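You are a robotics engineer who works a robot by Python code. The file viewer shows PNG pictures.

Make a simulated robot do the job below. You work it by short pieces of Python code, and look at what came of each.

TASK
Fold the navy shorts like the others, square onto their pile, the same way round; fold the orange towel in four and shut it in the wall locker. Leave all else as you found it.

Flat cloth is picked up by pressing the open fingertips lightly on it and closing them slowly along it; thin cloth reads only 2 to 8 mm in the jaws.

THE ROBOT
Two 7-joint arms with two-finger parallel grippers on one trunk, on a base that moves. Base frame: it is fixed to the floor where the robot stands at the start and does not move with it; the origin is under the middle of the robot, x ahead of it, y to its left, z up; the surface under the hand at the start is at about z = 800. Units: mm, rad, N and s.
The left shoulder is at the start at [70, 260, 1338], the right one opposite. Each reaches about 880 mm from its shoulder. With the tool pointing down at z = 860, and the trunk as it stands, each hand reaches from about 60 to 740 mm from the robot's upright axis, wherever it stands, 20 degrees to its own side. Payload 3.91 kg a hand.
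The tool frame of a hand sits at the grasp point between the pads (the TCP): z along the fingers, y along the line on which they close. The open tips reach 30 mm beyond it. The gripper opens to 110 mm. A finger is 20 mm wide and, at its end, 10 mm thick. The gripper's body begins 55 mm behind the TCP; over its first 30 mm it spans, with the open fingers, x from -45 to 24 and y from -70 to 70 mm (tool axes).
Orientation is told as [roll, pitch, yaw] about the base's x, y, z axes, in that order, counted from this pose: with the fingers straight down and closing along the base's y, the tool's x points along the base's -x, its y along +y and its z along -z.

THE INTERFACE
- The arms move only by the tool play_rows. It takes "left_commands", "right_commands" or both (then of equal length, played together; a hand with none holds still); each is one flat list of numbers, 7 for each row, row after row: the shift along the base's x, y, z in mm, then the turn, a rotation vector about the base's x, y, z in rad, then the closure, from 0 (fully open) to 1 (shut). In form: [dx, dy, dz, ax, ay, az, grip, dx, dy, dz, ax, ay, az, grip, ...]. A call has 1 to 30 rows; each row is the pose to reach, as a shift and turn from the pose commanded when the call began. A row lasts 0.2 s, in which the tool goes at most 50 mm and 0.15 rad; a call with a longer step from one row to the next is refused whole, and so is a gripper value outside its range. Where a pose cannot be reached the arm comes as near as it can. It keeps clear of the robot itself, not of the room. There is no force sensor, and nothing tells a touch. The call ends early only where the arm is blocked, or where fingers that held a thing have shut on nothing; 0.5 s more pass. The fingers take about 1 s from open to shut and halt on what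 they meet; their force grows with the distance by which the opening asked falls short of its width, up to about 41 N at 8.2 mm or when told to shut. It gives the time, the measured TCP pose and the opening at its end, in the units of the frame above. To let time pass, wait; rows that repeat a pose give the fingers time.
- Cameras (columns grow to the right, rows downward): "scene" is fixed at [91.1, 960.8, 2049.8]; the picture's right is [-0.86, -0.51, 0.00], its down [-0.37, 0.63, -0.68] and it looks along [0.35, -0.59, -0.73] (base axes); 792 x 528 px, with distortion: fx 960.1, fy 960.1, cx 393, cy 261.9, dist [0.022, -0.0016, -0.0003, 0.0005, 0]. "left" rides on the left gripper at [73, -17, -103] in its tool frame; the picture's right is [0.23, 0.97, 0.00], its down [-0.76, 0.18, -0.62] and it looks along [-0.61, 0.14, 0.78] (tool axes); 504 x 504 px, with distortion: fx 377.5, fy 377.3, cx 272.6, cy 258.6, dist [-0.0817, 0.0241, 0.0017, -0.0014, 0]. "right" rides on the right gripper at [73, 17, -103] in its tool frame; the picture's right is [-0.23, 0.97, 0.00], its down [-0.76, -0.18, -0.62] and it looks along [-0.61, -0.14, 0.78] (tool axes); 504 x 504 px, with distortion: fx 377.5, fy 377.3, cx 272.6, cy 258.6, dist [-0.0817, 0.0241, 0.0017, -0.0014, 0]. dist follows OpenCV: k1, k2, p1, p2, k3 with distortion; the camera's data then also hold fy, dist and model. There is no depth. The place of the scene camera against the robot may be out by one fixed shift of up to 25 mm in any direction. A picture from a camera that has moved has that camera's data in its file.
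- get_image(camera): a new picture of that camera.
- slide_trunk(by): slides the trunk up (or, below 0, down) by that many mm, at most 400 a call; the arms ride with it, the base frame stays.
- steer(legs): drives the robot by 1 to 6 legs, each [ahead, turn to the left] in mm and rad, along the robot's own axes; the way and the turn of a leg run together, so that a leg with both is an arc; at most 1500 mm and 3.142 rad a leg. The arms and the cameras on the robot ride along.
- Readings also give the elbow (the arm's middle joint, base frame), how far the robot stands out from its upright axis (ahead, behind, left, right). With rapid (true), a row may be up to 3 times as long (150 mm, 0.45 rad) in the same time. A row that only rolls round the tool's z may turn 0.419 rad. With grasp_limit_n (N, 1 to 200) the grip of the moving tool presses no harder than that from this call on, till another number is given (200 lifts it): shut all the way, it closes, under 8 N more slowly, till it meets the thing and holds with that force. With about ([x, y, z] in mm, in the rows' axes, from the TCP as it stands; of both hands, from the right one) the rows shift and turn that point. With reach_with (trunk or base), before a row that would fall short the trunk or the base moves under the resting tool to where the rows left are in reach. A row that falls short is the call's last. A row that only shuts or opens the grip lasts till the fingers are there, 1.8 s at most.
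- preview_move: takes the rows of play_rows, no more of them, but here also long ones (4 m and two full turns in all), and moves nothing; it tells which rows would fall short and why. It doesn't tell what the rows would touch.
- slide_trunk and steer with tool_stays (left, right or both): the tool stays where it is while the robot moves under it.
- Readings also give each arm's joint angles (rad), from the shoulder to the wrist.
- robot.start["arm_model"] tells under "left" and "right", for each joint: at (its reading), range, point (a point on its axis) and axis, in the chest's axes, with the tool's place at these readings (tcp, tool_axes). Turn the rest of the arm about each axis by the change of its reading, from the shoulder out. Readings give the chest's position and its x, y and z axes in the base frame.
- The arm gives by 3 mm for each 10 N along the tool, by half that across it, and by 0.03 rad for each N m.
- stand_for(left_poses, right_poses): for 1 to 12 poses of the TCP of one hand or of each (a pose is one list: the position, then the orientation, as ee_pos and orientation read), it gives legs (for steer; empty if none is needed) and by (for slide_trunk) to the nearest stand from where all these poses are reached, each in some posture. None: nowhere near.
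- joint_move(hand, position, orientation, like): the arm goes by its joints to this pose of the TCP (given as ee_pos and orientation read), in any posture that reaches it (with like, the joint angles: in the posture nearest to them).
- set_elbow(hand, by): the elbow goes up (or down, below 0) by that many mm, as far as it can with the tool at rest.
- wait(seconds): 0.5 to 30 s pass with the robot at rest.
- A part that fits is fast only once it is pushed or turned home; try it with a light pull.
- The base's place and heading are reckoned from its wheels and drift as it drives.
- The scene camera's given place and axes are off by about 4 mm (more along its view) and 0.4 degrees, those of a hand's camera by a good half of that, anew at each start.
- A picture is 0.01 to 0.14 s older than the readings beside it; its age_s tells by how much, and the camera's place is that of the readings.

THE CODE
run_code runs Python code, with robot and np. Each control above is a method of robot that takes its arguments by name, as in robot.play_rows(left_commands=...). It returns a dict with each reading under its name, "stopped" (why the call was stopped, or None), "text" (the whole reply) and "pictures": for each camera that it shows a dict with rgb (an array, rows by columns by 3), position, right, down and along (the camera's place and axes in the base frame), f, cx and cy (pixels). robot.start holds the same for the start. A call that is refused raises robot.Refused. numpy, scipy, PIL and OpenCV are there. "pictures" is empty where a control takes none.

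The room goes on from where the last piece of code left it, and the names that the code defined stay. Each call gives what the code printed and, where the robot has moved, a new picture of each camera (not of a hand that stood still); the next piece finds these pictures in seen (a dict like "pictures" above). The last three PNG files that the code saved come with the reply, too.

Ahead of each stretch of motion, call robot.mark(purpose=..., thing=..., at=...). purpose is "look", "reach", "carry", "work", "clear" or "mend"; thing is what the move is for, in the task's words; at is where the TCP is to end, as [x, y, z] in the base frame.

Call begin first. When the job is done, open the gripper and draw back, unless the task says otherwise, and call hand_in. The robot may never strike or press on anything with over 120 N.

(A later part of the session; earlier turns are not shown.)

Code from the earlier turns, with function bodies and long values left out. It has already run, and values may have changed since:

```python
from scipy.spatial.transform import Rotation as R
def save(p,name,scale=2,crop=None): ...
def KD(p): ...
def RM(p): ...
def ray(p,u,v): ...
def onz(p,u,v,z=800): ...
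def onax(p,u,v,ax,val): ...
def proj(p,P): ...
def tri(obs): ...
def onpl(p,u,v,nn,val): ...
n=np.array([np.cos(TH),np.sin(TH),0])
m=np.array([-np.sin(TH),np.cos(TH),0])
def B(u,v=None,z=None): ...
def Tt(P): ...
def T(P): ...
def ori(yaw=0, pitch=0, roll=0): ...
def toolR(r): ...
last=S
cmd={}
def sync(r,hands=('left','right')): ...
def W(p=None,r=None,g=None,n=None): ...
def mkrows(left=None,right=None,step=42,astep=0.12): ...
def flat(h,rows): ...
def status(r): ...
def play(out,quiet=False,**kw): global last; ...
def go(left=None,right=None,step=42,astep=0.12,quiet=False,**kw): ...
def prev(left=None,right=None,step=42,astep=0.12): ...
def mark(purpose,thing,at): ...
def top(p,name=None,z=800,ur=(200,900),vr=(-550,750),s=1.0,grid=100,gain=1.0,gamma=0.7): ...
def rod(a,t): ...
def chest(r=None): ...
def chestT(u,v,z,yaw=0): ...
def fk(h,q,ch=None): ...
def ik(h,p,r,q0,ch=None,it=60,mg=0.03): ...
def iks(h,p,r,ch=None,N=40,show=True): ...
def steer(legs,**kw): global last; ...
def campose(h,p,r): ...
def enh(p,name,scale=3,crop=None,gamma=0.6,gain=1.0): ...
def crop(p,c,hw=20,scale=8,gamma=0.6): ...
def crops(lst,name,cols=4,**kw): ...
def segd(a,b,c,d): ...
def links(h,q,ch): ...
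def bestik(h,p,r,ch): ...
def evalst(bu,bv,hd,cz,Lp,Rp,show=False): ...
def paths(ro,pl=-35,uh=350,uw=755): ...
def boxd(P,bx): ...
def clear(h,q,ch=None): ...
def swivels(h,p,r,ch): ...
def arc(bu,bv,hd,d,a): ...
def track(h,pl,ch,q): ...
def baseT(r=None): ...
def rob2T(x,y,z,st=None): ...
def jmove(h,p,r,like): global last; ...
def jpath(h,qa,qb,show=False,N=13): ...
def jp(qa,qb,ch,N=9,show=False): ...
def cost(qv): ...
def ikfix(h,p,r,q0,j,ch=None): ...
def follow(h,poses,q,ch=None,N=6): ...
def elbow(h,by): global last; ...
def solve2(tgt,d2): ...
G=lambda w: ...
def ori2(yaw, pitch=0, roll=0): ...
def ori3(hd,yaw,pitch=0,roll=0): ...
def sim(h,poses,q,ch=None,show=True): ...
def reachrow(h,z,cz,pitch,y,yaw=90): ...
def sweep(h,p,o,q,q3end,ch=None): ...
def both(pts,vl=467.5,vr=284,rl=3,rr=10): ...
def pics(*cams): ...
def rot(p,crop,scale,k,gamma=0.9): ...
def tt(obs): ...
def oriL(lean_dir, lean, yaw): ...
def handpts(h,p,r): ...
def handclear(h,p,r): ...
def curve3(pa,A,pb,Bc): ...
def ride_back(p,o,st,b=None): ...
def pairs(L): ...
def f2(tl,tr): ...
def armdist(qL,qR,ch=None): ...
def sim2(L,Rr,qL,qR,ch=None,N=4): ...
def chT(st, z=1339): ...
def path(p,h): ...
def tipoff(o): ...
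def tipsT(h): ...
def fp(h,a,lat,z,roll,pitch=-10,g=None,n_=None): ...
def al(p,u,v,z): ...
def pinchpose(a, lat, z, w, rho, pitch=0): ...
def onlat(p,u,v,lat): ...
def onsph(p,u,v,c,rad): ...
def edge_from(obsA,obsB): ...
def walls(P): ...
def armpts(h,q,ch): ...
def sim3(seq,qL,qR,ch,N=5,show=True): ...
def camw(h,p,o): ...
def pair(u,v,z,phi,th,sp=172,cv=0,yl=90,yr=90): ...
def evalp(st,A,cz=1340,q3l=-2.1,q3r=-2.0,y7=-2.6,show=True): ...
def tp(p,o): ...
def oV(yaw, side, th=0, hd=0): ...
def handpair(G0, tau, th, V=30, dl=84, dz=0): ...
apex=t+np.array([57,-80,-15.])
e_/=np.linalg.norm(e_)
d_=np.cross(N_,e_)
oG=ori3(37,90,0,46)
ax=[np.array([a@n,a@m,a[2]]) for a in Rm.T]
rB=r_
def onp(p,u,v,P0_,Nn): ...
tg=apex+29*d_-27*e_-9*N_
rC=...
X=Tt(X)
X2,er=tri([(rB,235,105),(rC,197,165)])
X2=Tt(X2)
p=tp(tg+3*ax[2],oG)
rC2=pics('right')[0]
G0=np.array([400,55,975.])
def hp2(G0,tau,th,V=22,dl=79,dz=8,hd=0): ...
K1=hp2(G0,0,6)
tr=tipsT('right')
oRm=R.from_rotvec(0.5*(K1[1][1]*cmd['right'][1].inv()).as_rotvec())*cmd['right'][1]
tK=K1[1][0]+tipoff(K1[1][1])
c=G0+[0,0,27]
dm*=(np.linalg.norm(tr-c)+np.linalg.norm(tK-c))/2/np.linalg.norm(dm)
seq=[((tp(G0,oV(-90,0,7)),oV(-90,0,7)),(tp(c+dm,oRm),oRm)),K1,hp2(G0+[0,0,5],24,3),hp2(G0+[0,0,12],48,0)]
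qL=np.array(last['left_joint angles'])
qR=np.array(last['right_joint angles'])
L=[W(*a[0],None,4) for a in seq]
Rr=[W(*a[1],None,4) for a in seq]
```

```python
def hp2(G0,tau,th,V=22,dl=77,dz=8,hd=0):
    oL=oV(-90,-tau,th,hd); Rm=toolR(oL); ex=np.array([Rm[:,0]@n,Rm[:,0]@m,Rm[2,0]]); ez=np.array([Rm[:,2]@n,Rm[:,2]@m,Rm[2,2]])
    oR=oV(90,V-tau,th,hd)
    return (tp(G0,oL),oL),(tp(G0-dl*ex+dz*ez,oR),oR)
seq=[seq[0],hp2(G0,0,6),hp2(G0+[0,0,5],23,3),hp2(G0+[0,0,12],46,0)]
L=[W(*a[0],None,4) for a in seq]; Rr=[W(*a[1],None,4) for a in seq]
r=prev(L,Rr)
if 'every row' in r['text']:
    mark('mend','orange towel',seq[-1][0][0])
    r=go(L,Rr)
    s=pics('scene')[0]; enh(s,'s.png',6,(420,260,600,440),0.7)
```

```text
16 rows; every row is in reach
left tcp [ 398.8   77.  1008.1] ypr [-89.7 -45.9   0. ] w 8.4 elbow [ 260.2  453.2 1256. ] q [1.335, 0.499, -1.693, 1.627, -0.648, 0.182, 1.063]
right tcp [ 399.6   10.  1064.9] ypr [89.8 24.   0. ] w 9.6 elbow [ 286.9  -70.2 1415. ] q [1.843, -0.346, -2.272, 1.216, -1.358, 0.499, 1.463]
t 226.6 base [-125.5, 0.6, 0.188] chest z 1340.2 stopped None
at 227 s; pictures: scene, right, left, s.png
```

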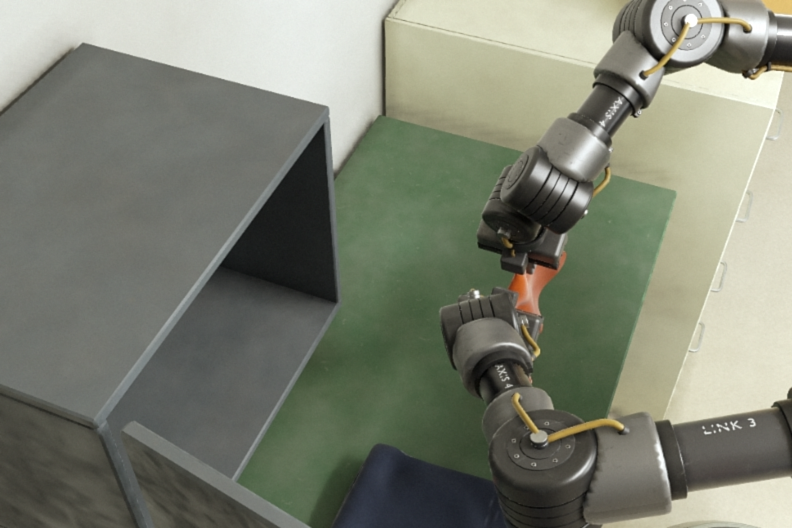

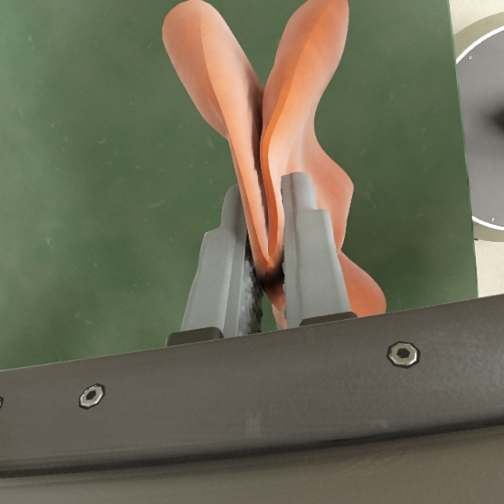

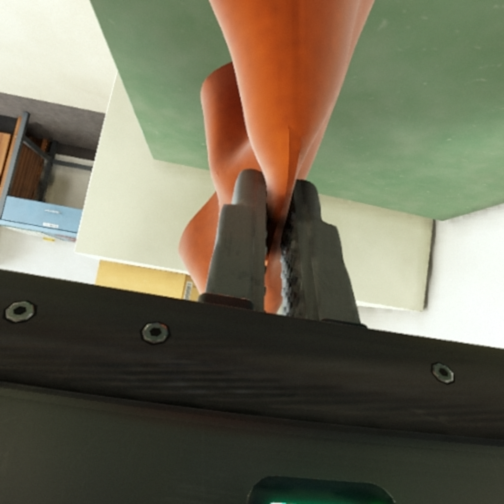

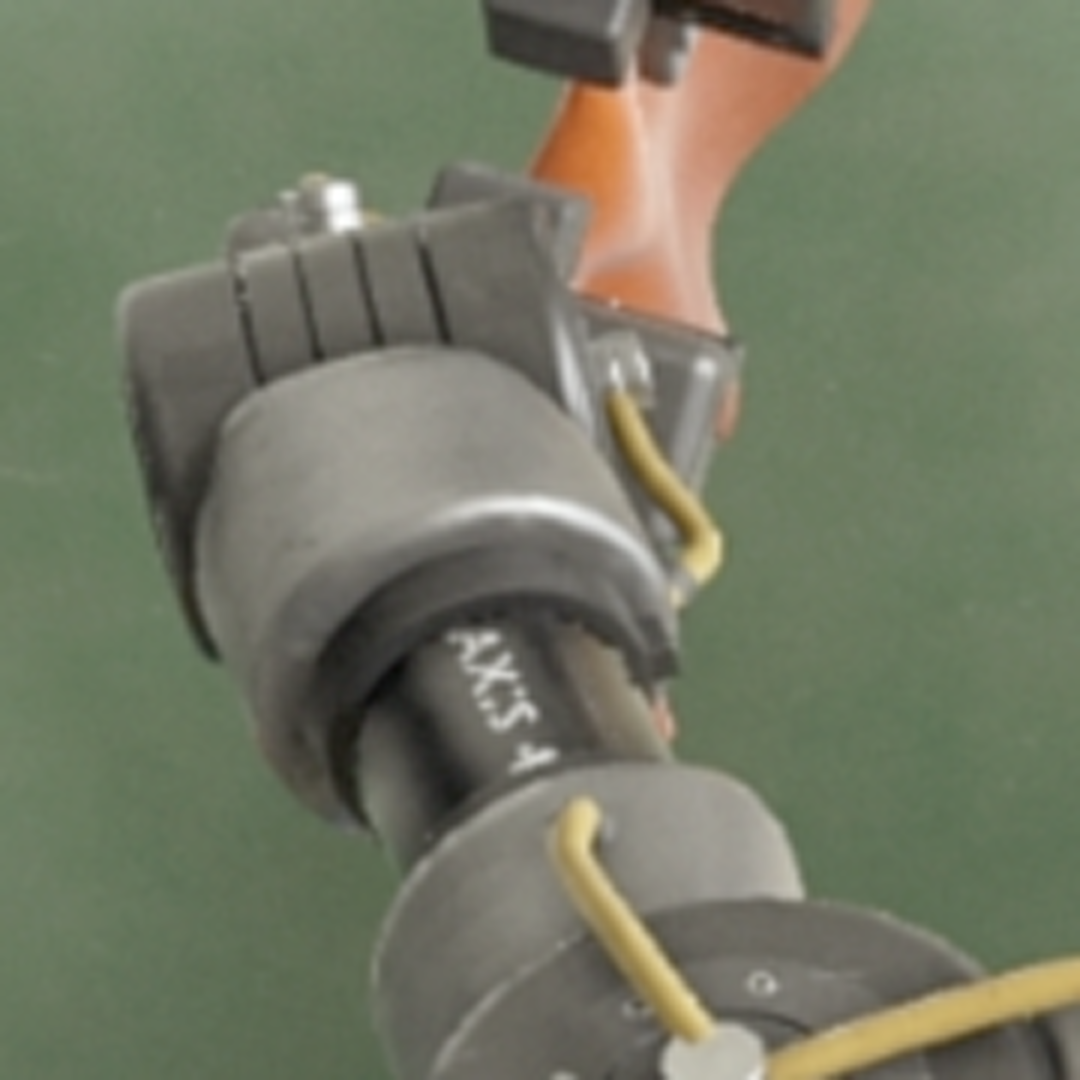

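```python
seq=[hp2(np.array([430,58,980.]),30,0),hp2(np.array([465,62,965.]),13,1)]
qL=np.array(last['left_joint angles']); qR=np.array(last['right_joint angles'])
_=sim3(seq,qL,qR,chT(baseT()))
L=[W(*a[0],None,5) for a in seq]; Rr=[W(*a[1],None,5) for a in seq]
r=prev(L,Rr)
if 'every row' in r['text']:
    mark('mend','orange towel',seq[-1][0][0])
    r=go(L,Rr)
    s=pics('scene')[0]; enh(s,'s.png',6,(390,260,570,440),0.7)
```

```text
L [ 430.   73. 1006.] [ 1.47  0.34 -1.77  1.51 -0.86  0.15  1.14] e 0 [ 299.  394. 1297.] wall 155 door 249
 R [ 430.   -9. 1041.] [ 1.81 -0.09 -2.17  1.38 -1.15  0.34  1.49] e 0 [ 327. -163. 1409.] wall 238 arms 87
 L [464.  69. 994.] [ 1.56  0.1  -1.9   1.24 -1.04  0.17  1.15] e 0 [ 318.  305. 1324.] wall 155 door 306
 R [ 464.  -20. 1004.] [ 1.7   0.12 -2.13  1.38 -0.89  0.24  1.37] e 0 [ 340. -240. 1371.] wall 281 arms 88
10 rows; every row is in reach
left tcp [463.2  69.1 994.5] ypr [-90.4 -13.    1.1] w 8.4 elbow [ 309.8  301.4 1322. ] q [1.55, 0.079, -1.892, 1.19, -1.049, 0.185, 1.115]
right tcp [ 463.6  -18.5 1005.3] ypr [90.3 -8.8 -1. ] w 9.6 elbow [ 331.5 -235.4 1369. ] q [1.689, 0.115, -2.119, 1.344, -0.913, 0.253, 1.332]
t 231.4 base [-125.5, 0.6, 0.188] chest z 1340.3 stopped None
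at 232 s; pictures: scene, right, left, s.png
```

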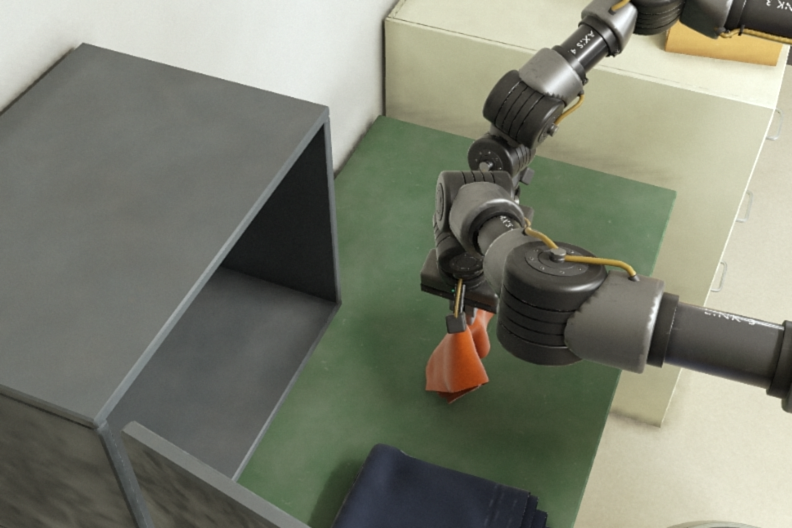

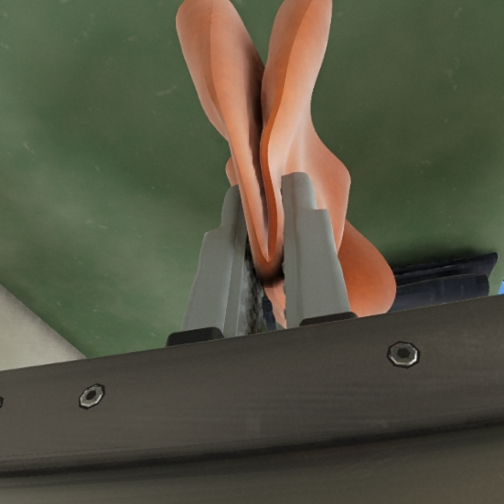

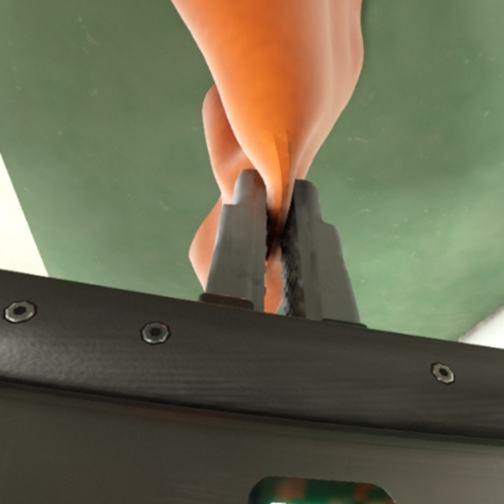

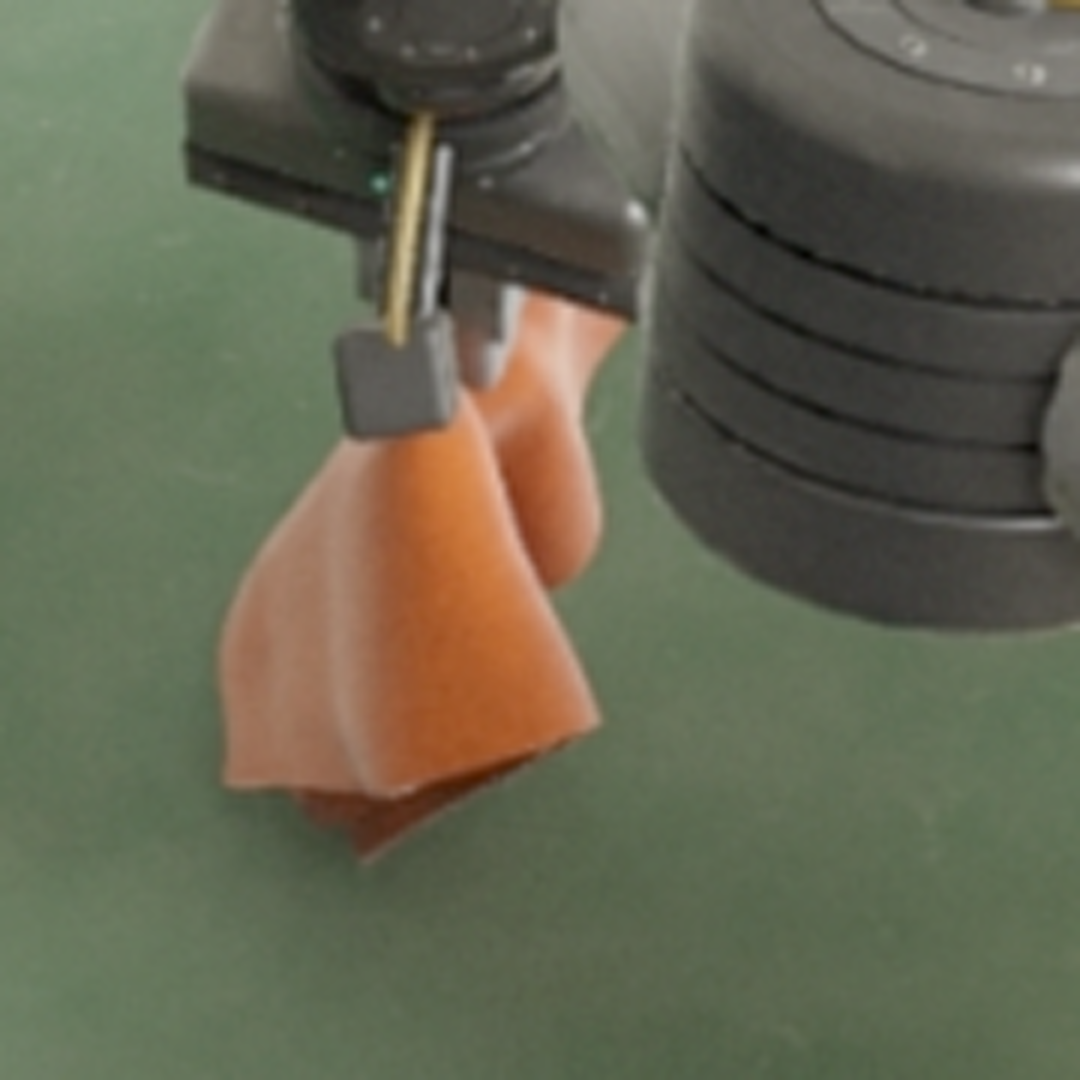

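```python
s,l,r_=pics('scene','left','right')
t=tipsT('left'); print(t,proj(s,B(t)[None]))
off=np.array([8,4,0])
print('closed end',[np.array(x)+[0,6,26] if x!='miss' else x for x in onsph(s,489.5,380,t+off+[0,6,26],114)])
for uv,rad in (((427,390),147),((451,403),162),((441,396),153),((455,393),120)): print(uv,onsph(s,*uv,t+off,rad))
print('bulge',tt([(s,490,345),(l,204,110)]),tt([(r_,395,290),(s,489,379)]))
enh(r_,'r.png',3,(150,0,420,340),0.7); enh(l,'l.png',3,(150,0,420,340),0.7)
```

```text
[463.76559726  62.33536647 965.27489757] [[469.97268127 317.6659785 ]]
closed end [array([-70.,  93.,   2.]), array([-60.,  47., -62.])]
(427, 390) [[2.0, 147.0, 10.0], [35.0, 50.0, -134.0]]
(451, 403) [[-36.0, 157.0, 14.0], [-3.0, 44.0, -156.0]]
(441, 396) [[-19.0, 151.0, 13.0], [14.0, 44.0, -146.0]]
(455, 393) [[-28.0, 114.0, -23.0], [-13.0, 60.0, -103.0]]
bulge ([428.6, 68.1, 923.4], [1.0, 1.0]) ([406.6, 128.1, 926.5], [3.2, 3.2])
at 232 s; pictures: r.png, l.png
```

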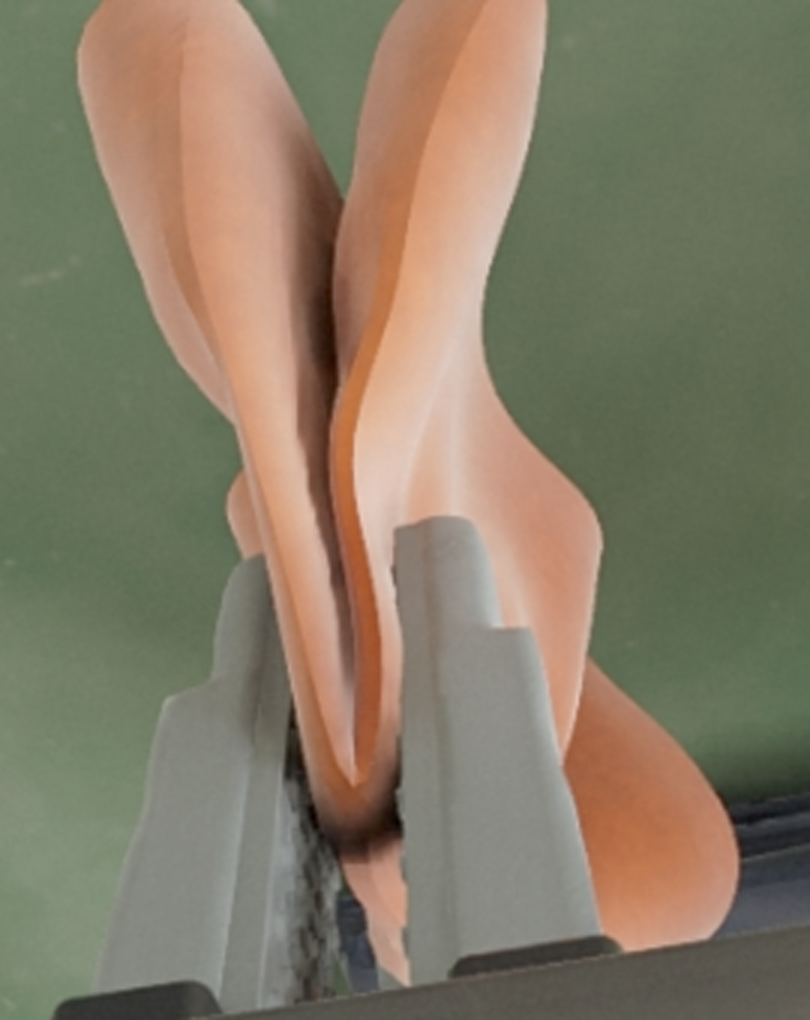

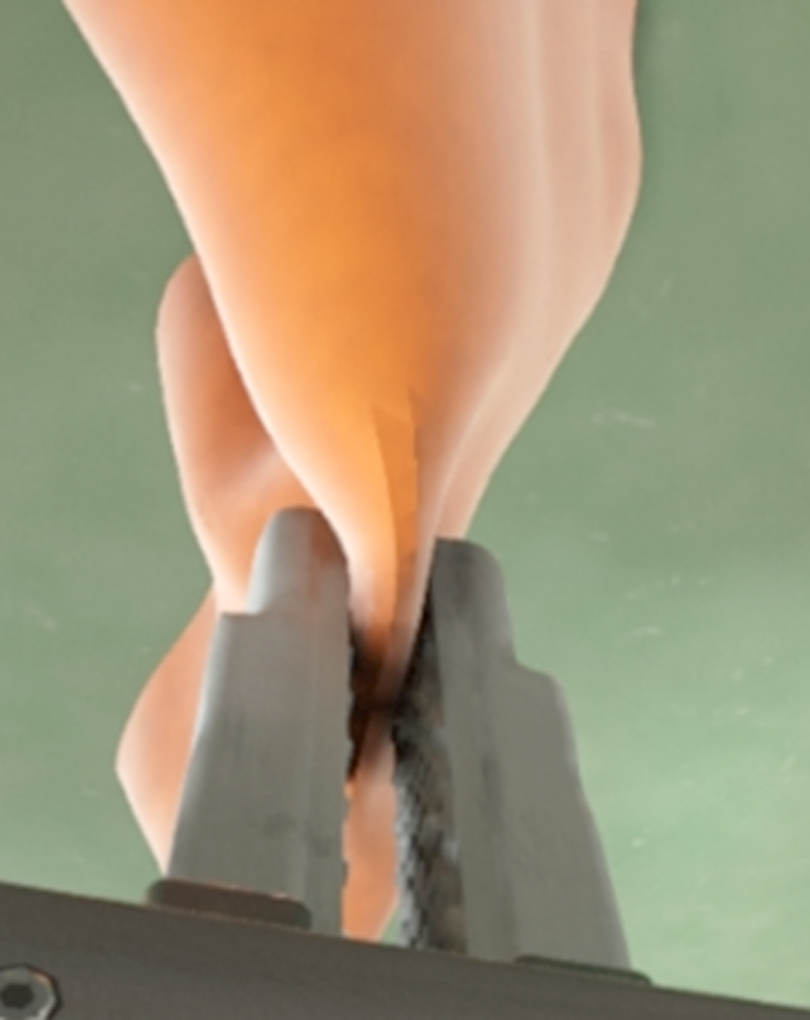

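```python
P=[((478,95,966),25,0,4),((474,58,938),18,2,3),((455,28,905),9,5,3),((400,5,865),3,10,3),((345,-10,835),0,16,3),((305,-18,821),0,20,3)]
seq=[hp2(np.array(p,float),tau,th) for p,tau,th,k in P]
qL=np.array(last['left_joint angles']); qR=np.array(last['right_joint angles'])
_=sim3(seq,qL,qR,chT(baseT()))
L=[W(*a[0],None,p[3]) for a,p in zip(seq,P)]; Rr=[W(*a[1],None,p[3]) for a,p in zip(seq,P)]
print(seq[-1][1][0]+tipoff(seq[-1][1][1]))
r=prev(L,Rr)
```

```text
L [478. 108. 993.] [ 1.5   0.28 -1.83  1.26 -0.92  0.26  1.  ] e 0 [ 306.  372. 1304.] wall 110 door 312
 R [ 478.   23. 1021.] [ 1.72 -0.18 -2.22  1.05 -1.09  0.44  1.32] e 0 [ 324. -131. 1374.] wall 238 arms 88
 L [473.  67. 967.] [ 1.48  0.13 -1.88  1.2  -0.95  0.16  1.07] e 0 [ 314.  317. 1296.] wall 119 door 322
 R [472. -20. 984.] [ 1.66  0.04 -2.16  1.28 -0.95  0.23  1.34] e 0 [ 340. -212. 1358.] wall 251 arms 89
 L [452.  33. 935.] [ 1.45 -0.03 -1.94  1.16 -1.01  0.01  1.17] e 0 [ 314.  259. 1283.] wall 168 door 376
 R [452. -56. 938.] [ 1.57  0.25 -2.16  1.48 -0.75  0.03  1.29] e 0 [ 337. -291. 1324.] wall 316 arms 89
 L [395.   7. 895.] [ 1.38 -0.11 -1.99  1.3  -1.06 -0.24  1.37] e 0 [ 306.  227. 1257.] wall 222 door 427
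 R [396. -82. 889.] [ 1.46  0.41 -2.19  1.71 -0.54 -0.25  1.2 ] e 0 [ 319. -352. 1281.] wall 387 arms 89
 L [337. -10. 864.] [ 1.31 -0.19 -2.05  1.42 -1.12 -0.47  1.59] e 0 [ 292.  198. 1229.] wall 262 door 458
 R [340. -98. 854.] [ 1.33  0.52 -2.25  1.87 -0.33 -0.52  1.02] e 0 [ 295. -389. 1239.] wall 461 arms 89
 L [295. -18. 849.] [ 1.25 -0.24 -2.09  1.5  -1.17 -0.63  1.75] e 0 [ 281.  180. 1210.] wall 282 door 470
 R [ 298. -106.  840.] [ 1.24  0.56 -2.29  1.96 -0.17 -0.71  0.87] e 0 [ 278. -405. 1212.] wall 521 arms 89
[307.73616115 -95.         813.48245903]
19 rows; every row is in reach
at 232 s; pictures: scene
```

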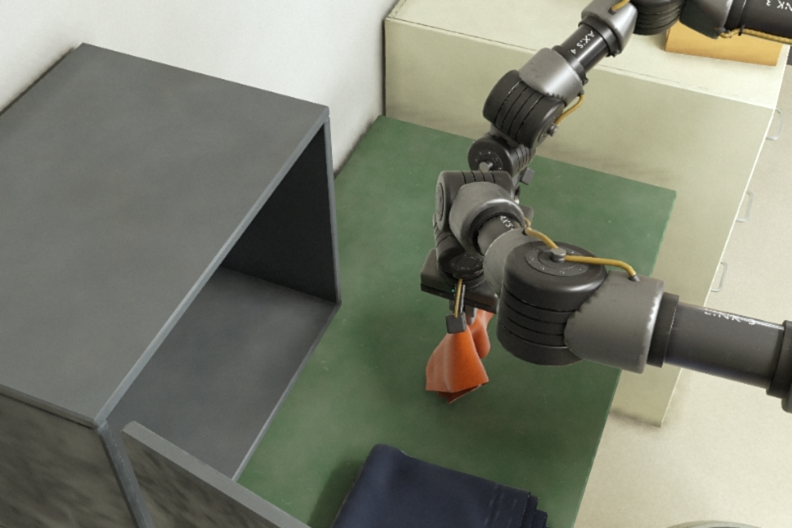

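```python
mark('mend','orange towel',seq[-1][0][0])
r=go(L,Rr)
s=pics('scene')[0]; enh(s,'s.png',6,(440,290,640,440),0.7); top(s,'t.png',815,(210,500),(-180,150),2.6,20)
```

```text
left tcp [292.7 -18.  850.1] ypr [-90.1   0.1  19.9] w 8.4 elbow [ 271.7  185.7 1204. ] q [1.225, -0.23, -2.051, 1.471, -1.19, -0.641, 1.696]
right tcp [ 298.8 -105.   844. ] ypr [ 97.7 -20.6 -21.9] w 10.0 elbow [ 256.4 -417.4 1202. ] q [1.187, 0.607, -2.166, 1.951, -0.251, -0.698, 0.829]
t 236.4 base [-125.5, 0.6, 0.188] chest z 1339.8 stopped None
at 236 s; pictures: scene, right, left, s.png, t.png
```

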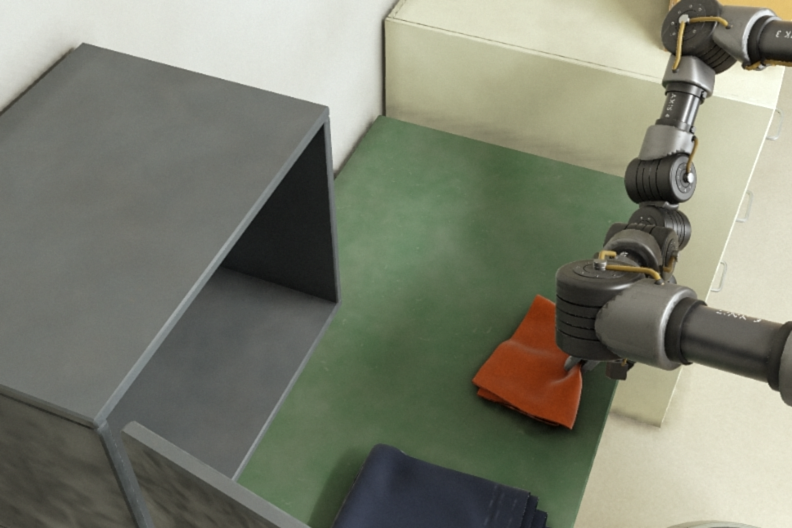

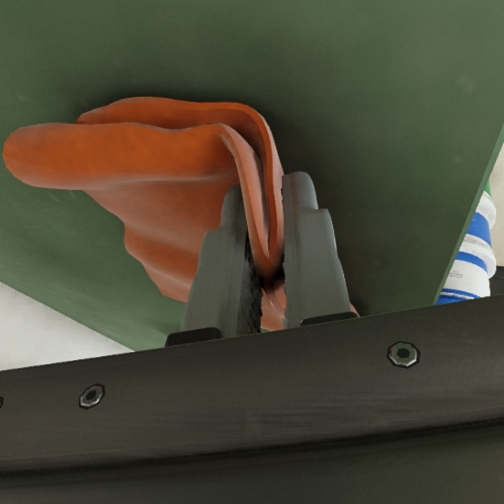

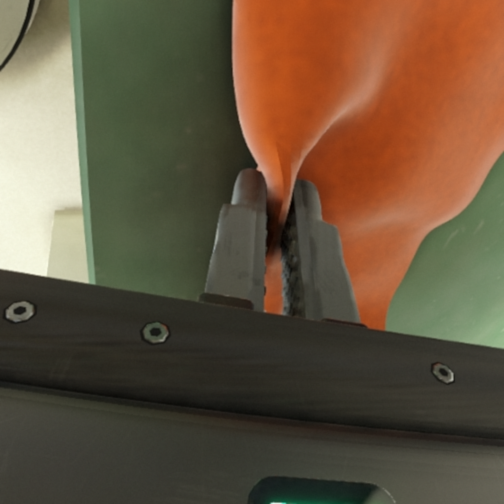

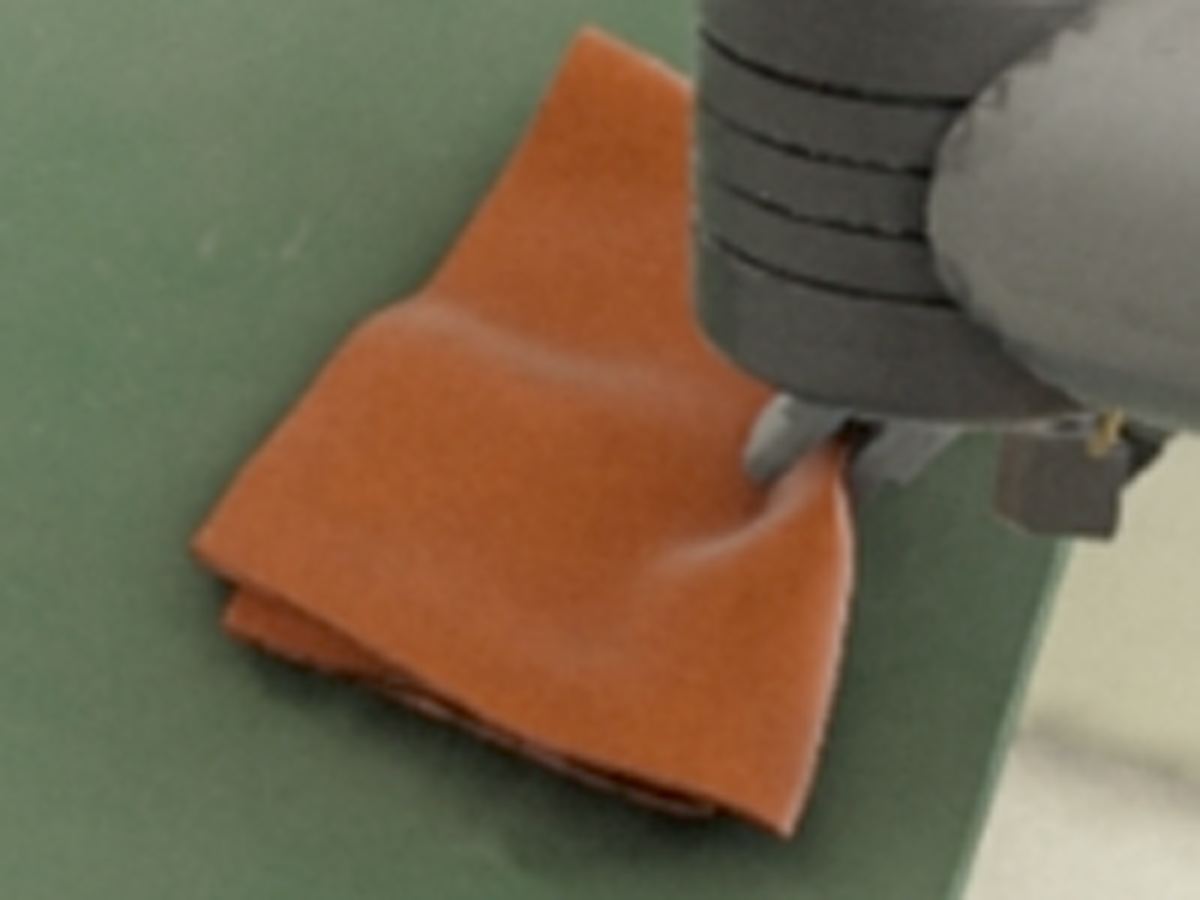

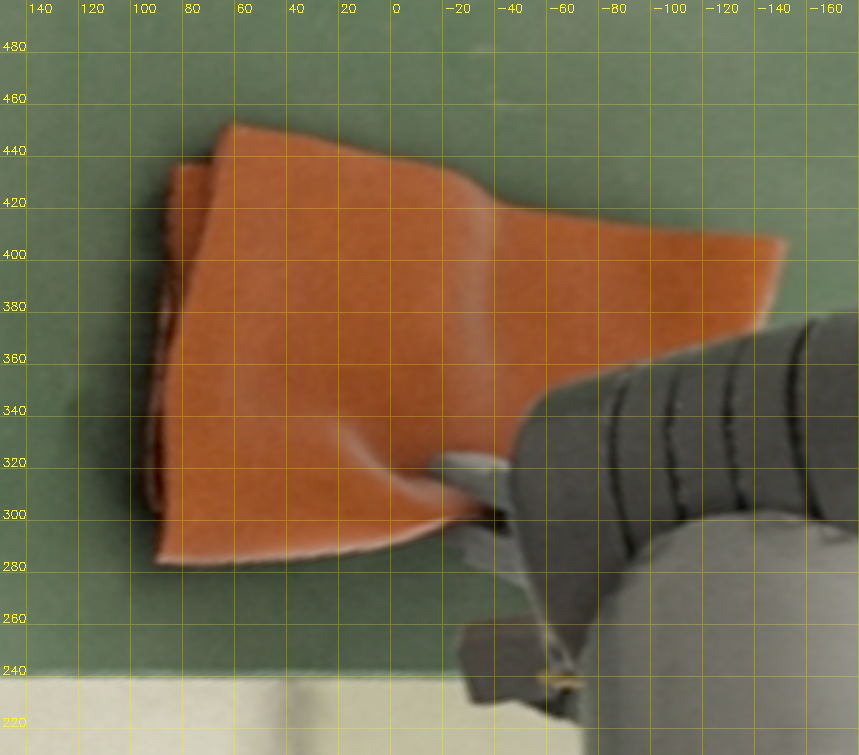

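```python
def axes(o):
    Rm=toolR(o); return [np.array([a@n,a@m,a[2]]) for a in Rm.T]
def hp3(GR,tau,th,hd,dl=77,dz=8,VL=0,VR=22):
    # GR: right fingertips; sheet frame from tau, th, hd; left tips dl along the closed edge, dz less deep
    ex,_,ez=axes(oV(-90,-tau,th,hd)); GR=np.array(GR,float)
    oL=oV(-90,-tau-VL,th,hd); oR=oV(90,VR-tau,th,hd)
    return (tp(GR+dl*ex-dz*ez,oL),oL),(tp(GR,oR),oR)
qL=np.array(last['left_joint angles']); qR=np.array(last['right_joint angles']); ch1=chT(baseT())
print(tipsT('left'),tipsT('right'))
for hd,GR in ((0,(400,-130,1085)),(30,(450,-60,1085)),(55,(480,-20,1085))):
    print('hd',hd)
    GR=np.array(GR,float)
    seq=[hp3((345,-95,900),15,10,hd*0.1),hp3((0.5*(345+GR[0]),0.5*(-95+GR[1]),1020),48,0,hd*0.6),hp3(GR,78,0,hd),hp3(GR,78,0,hd,150,-8,-12)]
    _=sim3(seq,qL,qR,ch1)
```

```text
[302.87613431 -17.94385223 821.8881411 ] [308.53838002 -93.75661411 817.94685225]
hd 0
 L [342. -11. 917.] [ 1.35  0.03 -1.89  1.62 -0.97 -0.39  1.43] e 0 [ 307.  281. 1246.] wall 256 door 402
 R [340. -99. 929.] [ 1.51  0.38 -2.09  1.97 -0.95 -0.42  1.53] e 0 [ 326. -337. 1302.] wall 454 arms 88
 L [372. -33. 988.] [ 1.26  0.29 -1.69  1.61 -0.59  0.01  1.14] e 0 [ 287.  378. 1221.] wall 214 door 310
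 R [ 372.  -99. 1047.] [ 1.8  -0.04 -2.14  1.65 -1.44  0.23  1.63] e 0 [ 330. -182. 1408.] wall 318 arms 85
 L [ 400.  -77. 1018.] [ 1.04  0.27 -1.55  1.4  -0.24  0.37  0.94] e 0 [ 257.  367. 1150.] wall 207 door 307
 R [ 400. -105. 1102.] [ 1.96 -0.37 -2.54  1.53 -1.44  0.54  1.51] e 47 [ 284.  -70. 1446.] wall 279 arms 86
 L [400. -79. 949.] [ 1.06  0.2  -1.65  1.28 -0.32  0.3   0.92] e 0 [ 264.  341. 1151.] wall 216 door 329
 R [ 400. -105. 1102.] [ 1.96 -0.37 -2.54  1.53 -1.44  0.54  1.51] e 47 [ 284.  -70. 1446.] wall 290 arms 112
hd 30
 L [338. -11. 917.] [ 1.34  0.03 -1.88  1.64 -0.99 -0.42  1.5 ] e 0 [ 306.  280. 1244.] wall 258 door 404
 R [340. -99. 929.] [ 1.52  0.38 -2.1   1.97 -0.93 -0.41  1.47] e 0 [ 326. -339. 1304.] wall 456 arms 88
 L [373.  -2. 988.] [ 1.21  0.4  -1.68  1.81 -0.51 -0.32  1.34] e 0 [ 269.  416. 1208.] wall 240 door 275
 R [ 393.  -65. 1047.] [ 1.8  -0.11 -2.14  1.6  -1.43  0.13  1.36] e 0 [ 325. -154. 1407.] wall 303 arms 85
 L [ 423.  -14. 1018.] [ 0.92  0.44 -1.57  1.71  0.11 -0.2   0.98] e 0 [ 215.  428. 1124.] wall 243 door 261
 R [ 438.  -38. 1102.] [ 1.95 -0.37 -2.41  1.54 -1.44  0.12  1.22] e 60 [ 283.  -67. 1446.] wall 281 arms 86
 L [425. -16. 949.] [ 0.94  0.38 -1.62  1.59 -0.03 -0.26  1.03] e 0 [ 225.  407. 1123.] wall 277 door 275
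 R [ 438.  -38. 1102.] [ 1.95 -0.37 -2.41  1.54 -1.44  0.12  1.22] e 60 [ 283.  -67. 1446.] wall 290 arms 118
hd 55
 L [334. -11. 917.] [ 1.33  0.02 -1.87  1.65 -1.01 -0.45  1.56] e 0 [ 306.  277. 1242.] wall 259 door 406
 R [340. -99. 929.] [ 1.52  0.39 -2.1   1.96 -0.92 -0.4   1.41] e 0 [ 325. -340. 1305.] wall 456 arms 88
 L [369.   9. 988.] [ 1.18  0.41 -1.69  1.92 -0.47 -0.62  1.52] e 0 [ 263.  420. 1198.] wall 258 door 272
 R [ 405.  -46. 1047.] [ 1.82 -0.14 -2.15  1.62 -1.37  0.04  1.16] e 0 [ 322. -146. 1413.] wall 305 arms 83
 L [ 436.   11. 1018.] [ 0.85  0.38 -1.66  1.8   0.58 -0.66  0.79] e 0 [ 204.  405. 1097.] wall 278 door 264
 R [ 460.   -6. 1102.] [ 1.91 -0.37 -2.33  1.58 -1.44 -0.22  0.99] e 29 [ 286.  -66. 1435.] wall 287 arms 85
 L [438.   9. 949.] [ 0.85  0.35 -1.66  1.68  0.33 -0.71  0.99] e 0 [ 208.  395. 1096.] wall 314 door 301
 R [ 460.   -6. 1102.] [ 1.91 -0.37 -2.33  1.58 -1.44 -0.22  0.99] e 29 [ 286.  -66. 1435.] wall 287 arms 109
at 236 s; pictures: none, as the robot has not moved
```

```python
def route(GR,hd,tau):
    GR=np.array(GR,float); G1=np.array([345,-100,900.])
    return [hp3(G1,15,10,hd*0.1),hp3((0.5*(G1[0]+GR[0])+10,0.5*(G1[1]+GR[1]),1020),45,0,hd*0.6),hp3(GR,tau,0,hd),hp3(GR,tau,0,hd,150,-8,-12)]
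for tau in (70,78):
  for hd in (30,50,70):
    for GR in ((450,-130,1075),(480,-90,1075),(500,-140,1075),(430,-190,1075)):
        a,b,w=sim3(route(GR,hd,tau),qL,qR,ch1,N=3,show=False)
        print(tau,hd,GR,round(w),np.round(a,2),np.round(b,2),armdist(a,b,ch1))
```

```text
70 30 (450, -130, 1075) 0 [ 1.01  0.24 -1.65  1.55 -0.19 -0.42  1.18] [ 1.93 -0.29 -2.42  1.61 -1.44  0.1   1.24] 150
70 30 (480, -90, 1075) 4 [ 1.04  0.31 -1.63  1.51 -0.21 -0.3   1.17] [ 1.89 -0.37 -2.45  1.36 -1.44  0.16  1.08] 151
70 30 (500, -140, 1075) 0 [ 1.05  0.16 -1.63  1.35 -0.23 -0.28  1.19] [ 1.88 -0.25 -2.45  1.39 -1.44  0.07  1.03] 150
70 30 (430, -190, 1075) 0 [ 1.    0.1  -1.67  1.5  -0.17 -0.49  1.19] [ 1.95 -0.15 -2.42  1.84 -1.44 -0.    1.35] 150
70 50 (450, -130, 1075) 0 [ 0.94  0.15 -1.72  1.64  0.07 -0.88  1.22] [ 1.95 -0.18 -2.35  1.88 -1.44 -0.22  1.18] 150
70 50 (480, -90, 1075) 0 [ 0.96  0.24 -1.68  1.64  0.   -0.79  1.24] [ 1.91 -0.24 -2.32  1.66 -1.44 -0.18  1.02] 151
70 50 (500, -140, 1075) 0 [ 0.99  0.09 -1.68  1.47 -0.04 -0.75  1.3 ] [ 1.9  -0.11 -2.34  1.7  -1.41 -0.27  0.96] 150
70 50 (430, -190, 1075) 0 [ 0.95 -0.01 -1.78  1.55  0.08 -0.94  1.27] [ 1.97 -0.07 -2.4   2.08 -1.44 -0.32  1.28] 150
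70 70 (450, -130, 1075) 0 [ 1.05 -0.06 -1.94  1.57  0.1  -1.3   1.64] [ 1.94 -0.05 -2.32  2.09 -1.42 -0.55  1.01] 150
70 70 (480, -90, 1075) 0 [ 1.03  0.05 -1.87  1.6   0.19 -1.21  1.47] [ 1.93 -0.1  -2.31  1.91 -1.34 -0.48  0.86] 150
70 70 (500, -140, 1075) 0 [ 1.04 -0.08 -1.83  1.41  0.02 -1.15  1.61] [ 1.93  0.04 -2.34  1.93 -1.28 -0.56  0.74] 150
70 70 (430, -190, 1075) 0 [ 1.05 -0.23 -1.93  1.43 -0.13 -1.31  1.85] [ 1.95  0.05 -2.4   2.26 -1.44 -0.66  1.1 ] 150
78 30 (450, -130, 1075) 14 [ 0.92  0.21 -1.64  1.45 -0.01 -0.3   1.04] [ 1.92 -0.37 -2.52  1.6  -1.44  0.11  1.29] 154
78 30 (480, -90, 1075) 47 [ 0.95  0.27 -1.62  1.41 -0.04 -0.19  1.05] [ 1.86 -0.37 -2.54  1.39 -1.44  0.09  1.12] 163
78 30 (500, -140, 1075) 26 [ 0.97  0.12 -1.62  1.24 -0.06 -0.16  1.07] [ 1.88 -0.37 -2.54  1.41 -1.44  0.1   1.12] 148
78 30 (430, -190, 1075) 2 [ 0.91  0.07 -1.67  1.39  0.02 -0.37  1.04] [ 1.94 -0.29 -2.54  1.81 -1.44  0.03  1.42] 151
78 50 (450, -130, 1075) 0 [ 0.88  0.12 -1.77  1.53  0.35 -0.74  1.03] [ 1.94 -0.33 -2.48  1.87 -1.43 -0.21  1.31] 150
78 50 (480, -90, 1075) 0 [ 0.89  0.2  -1.7   1.53  0.26 -0.65  1.05] [ 1.91 -0.37 -2.46  1.65 -1.44 -0.17  1.14] 151
78 50 (500, -140, 1075) 0 [ 0.93  0.06 -1.72  1.35  0.22 -0.62  1.13] [ 1.89 -0.23 -2.46  1.7  -1.44 -0.29  1.1 ] 150
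78 50 (430, -190, 1075) 2 [ 0.9  -0.04 -1.86  1.42  0.38 -0.8   1.1 ] [ 1.96 -0.24 -2.54  2.08 -1.44 -0.31  1.44] 151
78 70 (450, -130, 1075) 0 [ 1.08 -0.13 -2.16  1.44  0.5  -1.24  1.49] [ 1.94 -0.24 -2.5   2.11 -1.44 -0.59  1.27] 150
78 70 (480, -90, 1075) 0 [ 1.04 -0.01 -2.07  1.46  0.57 -1.13  1.33] [ 1.91 -0.22 -2.4   1.92 -1.44 -0.55  1.06] 151
78 70 (500, -140, 1075) 0 [ 1.04 -0.14 -2.01  1.27  0.35 -1.08  1.49] [ 1.9  -0.07 -2.42  1.94 -1.4  -0.66  0.96] 150
78 70 (430, -190, 1075) 17 [ 0.99 -0.27 -2.1   1.29  0.5  -1.24  1.42] [ 1.96 -0.11 -2.54  2.26 -1.44 -0.68  1.29] 156
at 236 s; pictures: none, as the robot has not moved
```

```python
GR=np.array([497,-138,1078.]); HD,TAU=55,75
seq=[hp3((325,-96,850),5,16,0),hp3((360,-102,915),18,8,8),hp3((400,-112,985),36,2,22),hp3((450,-125,1045),56,0,40),hp3(GR,TAU,0,HD)]
_=sim3(seq+[hp3(GR,TAU,0,HD,150,-8,-12)],qL,qR,ch1,N=3)
L=[W(*a[0],None,k) for a,k in zip(seq,(3,4,5,5,6))]; Rr=[W(*a[1],None,k) for a,k in zip(seq,(3,4,5,5,6))]
rows=mkrows(L,Rr); print([round(np.linalg.norm(Tt(a[0])+tipoff(a[1])-Tt(b[0])-tipoff(b[1]))) for a,b in zip(rows['left'],rows['right'])])
x=hp3(GR,TAU,0,HD,150,-8,-12)
r=prev(L+[W(*x[0])],Rr+[W(*x[1])])
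if 'every row' in r['text']:
    mark('mend','orange towel',seq[-1][1][0])
    r=go(L,Rr)
```

```text
L [316. -16. 880.] [ 1.29 -0.13 -1.98  1.56 -1.12 -0.56  1.61] e 0 [ 296.  221. 1226.] wall 272 door 460
 R [ 317. -105.  878.] [ 1.33  0.53 -2.13  1.99 -0.58 -0.65  1.16] e 0 [ 293. -394. 1241.] wall 513 arms 88
 L [346. -18. 927.] [ 1.34  0.05 -1.83  1.62 -0.98 -0.4   1.55] e 0 [ 306.  285. 1244.] wall 255 door 398
 R [ 356. -105.  945.] [ 1.57  0.36 -2.1   1.92 -0.97 -0.29  1.38] e 0 [ 329. -332. 1324.] wall 441 arms 88
 L [369. -33. 970.] [ 1.27  0.2  -1.71  1.73 -0.75 -0.45  1.59] e 0 [ 296.  344. 1225.] wall 250 door 342
 R [ 396. -106. 1014.] [ 1.76  0.14 -2.14  1.76 -1.23 -0.02  1.25] e 0 [ 337. -248. 1394.] wall 363 arms 87
 L [ 402.  -68. 1002.] [ 1.12  0.23 -1.66  1.77 -0.28 -0.75  1.45] e 0 [ 272.  354. 1172.] wall 256 door 333
 R [ 439. -112. 1070.] [ 1.88 -0.05 -2.24  1.72 -1.37 -0.08  1.05] e 0 [ 324. -180. 1435.] wall 331 arms 87
 L [ 451. -106. 1013.] [ 1.    0.07 -1.82  1.53  0.53 -0.8   1.03] e 0 [ 253.  292. 1126.] wall 287 door 349
 R [ 477. -124. 1096.] [ 1.91 -0.15 -2.39  1.78 -1.43 -0.37  1.03] e 0 [ 316. -146. 1440.] wall 333 arms 87
 L [ 450. -105.  945.] [ 0.94  0.05 -1.73  1.42  0.21 -0.8   1.19] e 0 [ 242.  284. 1111.] wall 313 door 402
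 R [ 477. -124. 1096.] [ 1.91 -0.15 -2.39  1.78 -1.43 -0.37  1.03] e 0 [ 316. -146. 1440.] wall 342 arms 111
[78, 78, 77, 77, 77, 77, 77, 78, 78, 77, 77, 77, 77, 77, 77, 77, 77, 78, 78, 78, 79, 78, 77]
25 rows; every row is in reach
left tcp [ 449.  -104.4 1013.8] ypr [-36.  -74.9   0.7] w 8.4 elbow [ 248.   293.2 1131. ] q [1.009, 0.066, -1.817, 1.51, 0.499, -0.785, 1.058]
right tcp [ 476.  -123.3 1096.7] ypr [144.6  53.1  -0.3] w 9.6 elbow [ 301.9 -133.  1449. ] q [1.936, -0.178, -2.456, 1.766, -1.354, -0.339, 1.023]
t 241.7 base [-125.5, 0.6, 0.188] chest z 1339.5 stopped None
at 242 s; pictures: scene, right, left
```

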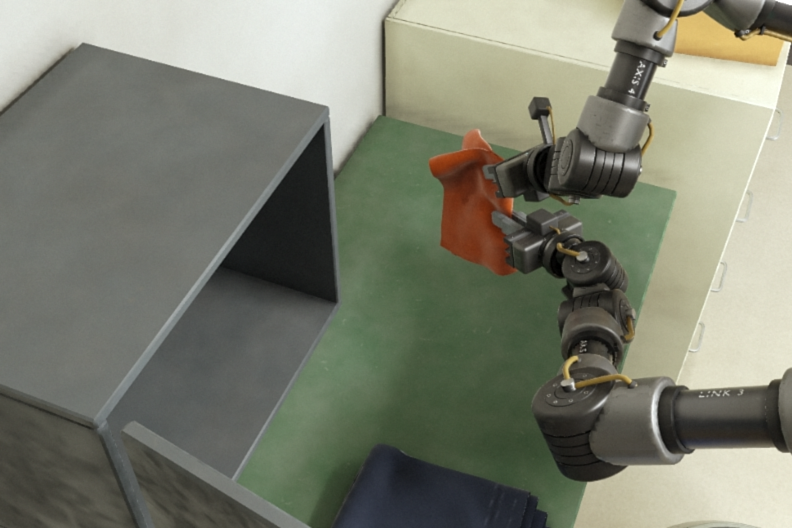

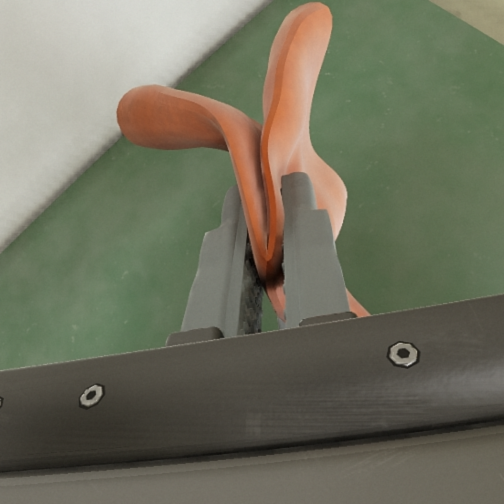

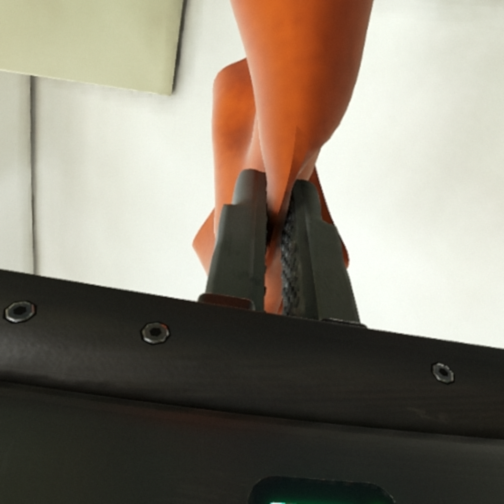

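```python
a1=hp3(GR,TAU,0,HD,79,-6,-2); a2=hp3(GR,TAU,0,HD,150,-8,-12)
L=[W(*a1[0],G(44),4),W(*a2[0],None,6)]
r=prev(L)
if 'every row' in r['text']:
    mark('mend','orange towel',a2[0][0])
    r=go(L)
    s,l,r_=pics('scene','left','right'); enh(s,'s.png',6,(410,110,590,300),0.7); enh(l,'l.png',2,None,0.7); enh(r_,'r.png',2,None,0.7)
```

```text
10 rows; every row is in reach
left tcp [ 448.9 -104.9  944.3] ypr [-34.5 -62.9  -0.3] w 43.6 elbow [ 237.   280.7 1116. ] q [0.953, 0.037, -1.737, 1.382, 0.19, -0.78, 1.218]
right tcp [ 476.4 -123.5 1096.4] ypr [144.5  53.1  -0.3] w 9.6 elbow [ 302.9 -133.2 1449. ] q [1.934, -0.178, -2.457, 1.763, -1.353, -0.339, 1.021]
t 246.5 base [-125.5, 0.6, 0.188] chest z 1340.5 stopped None
at 247 s; pictures: scene, left, s.png, l.png, r.png
```

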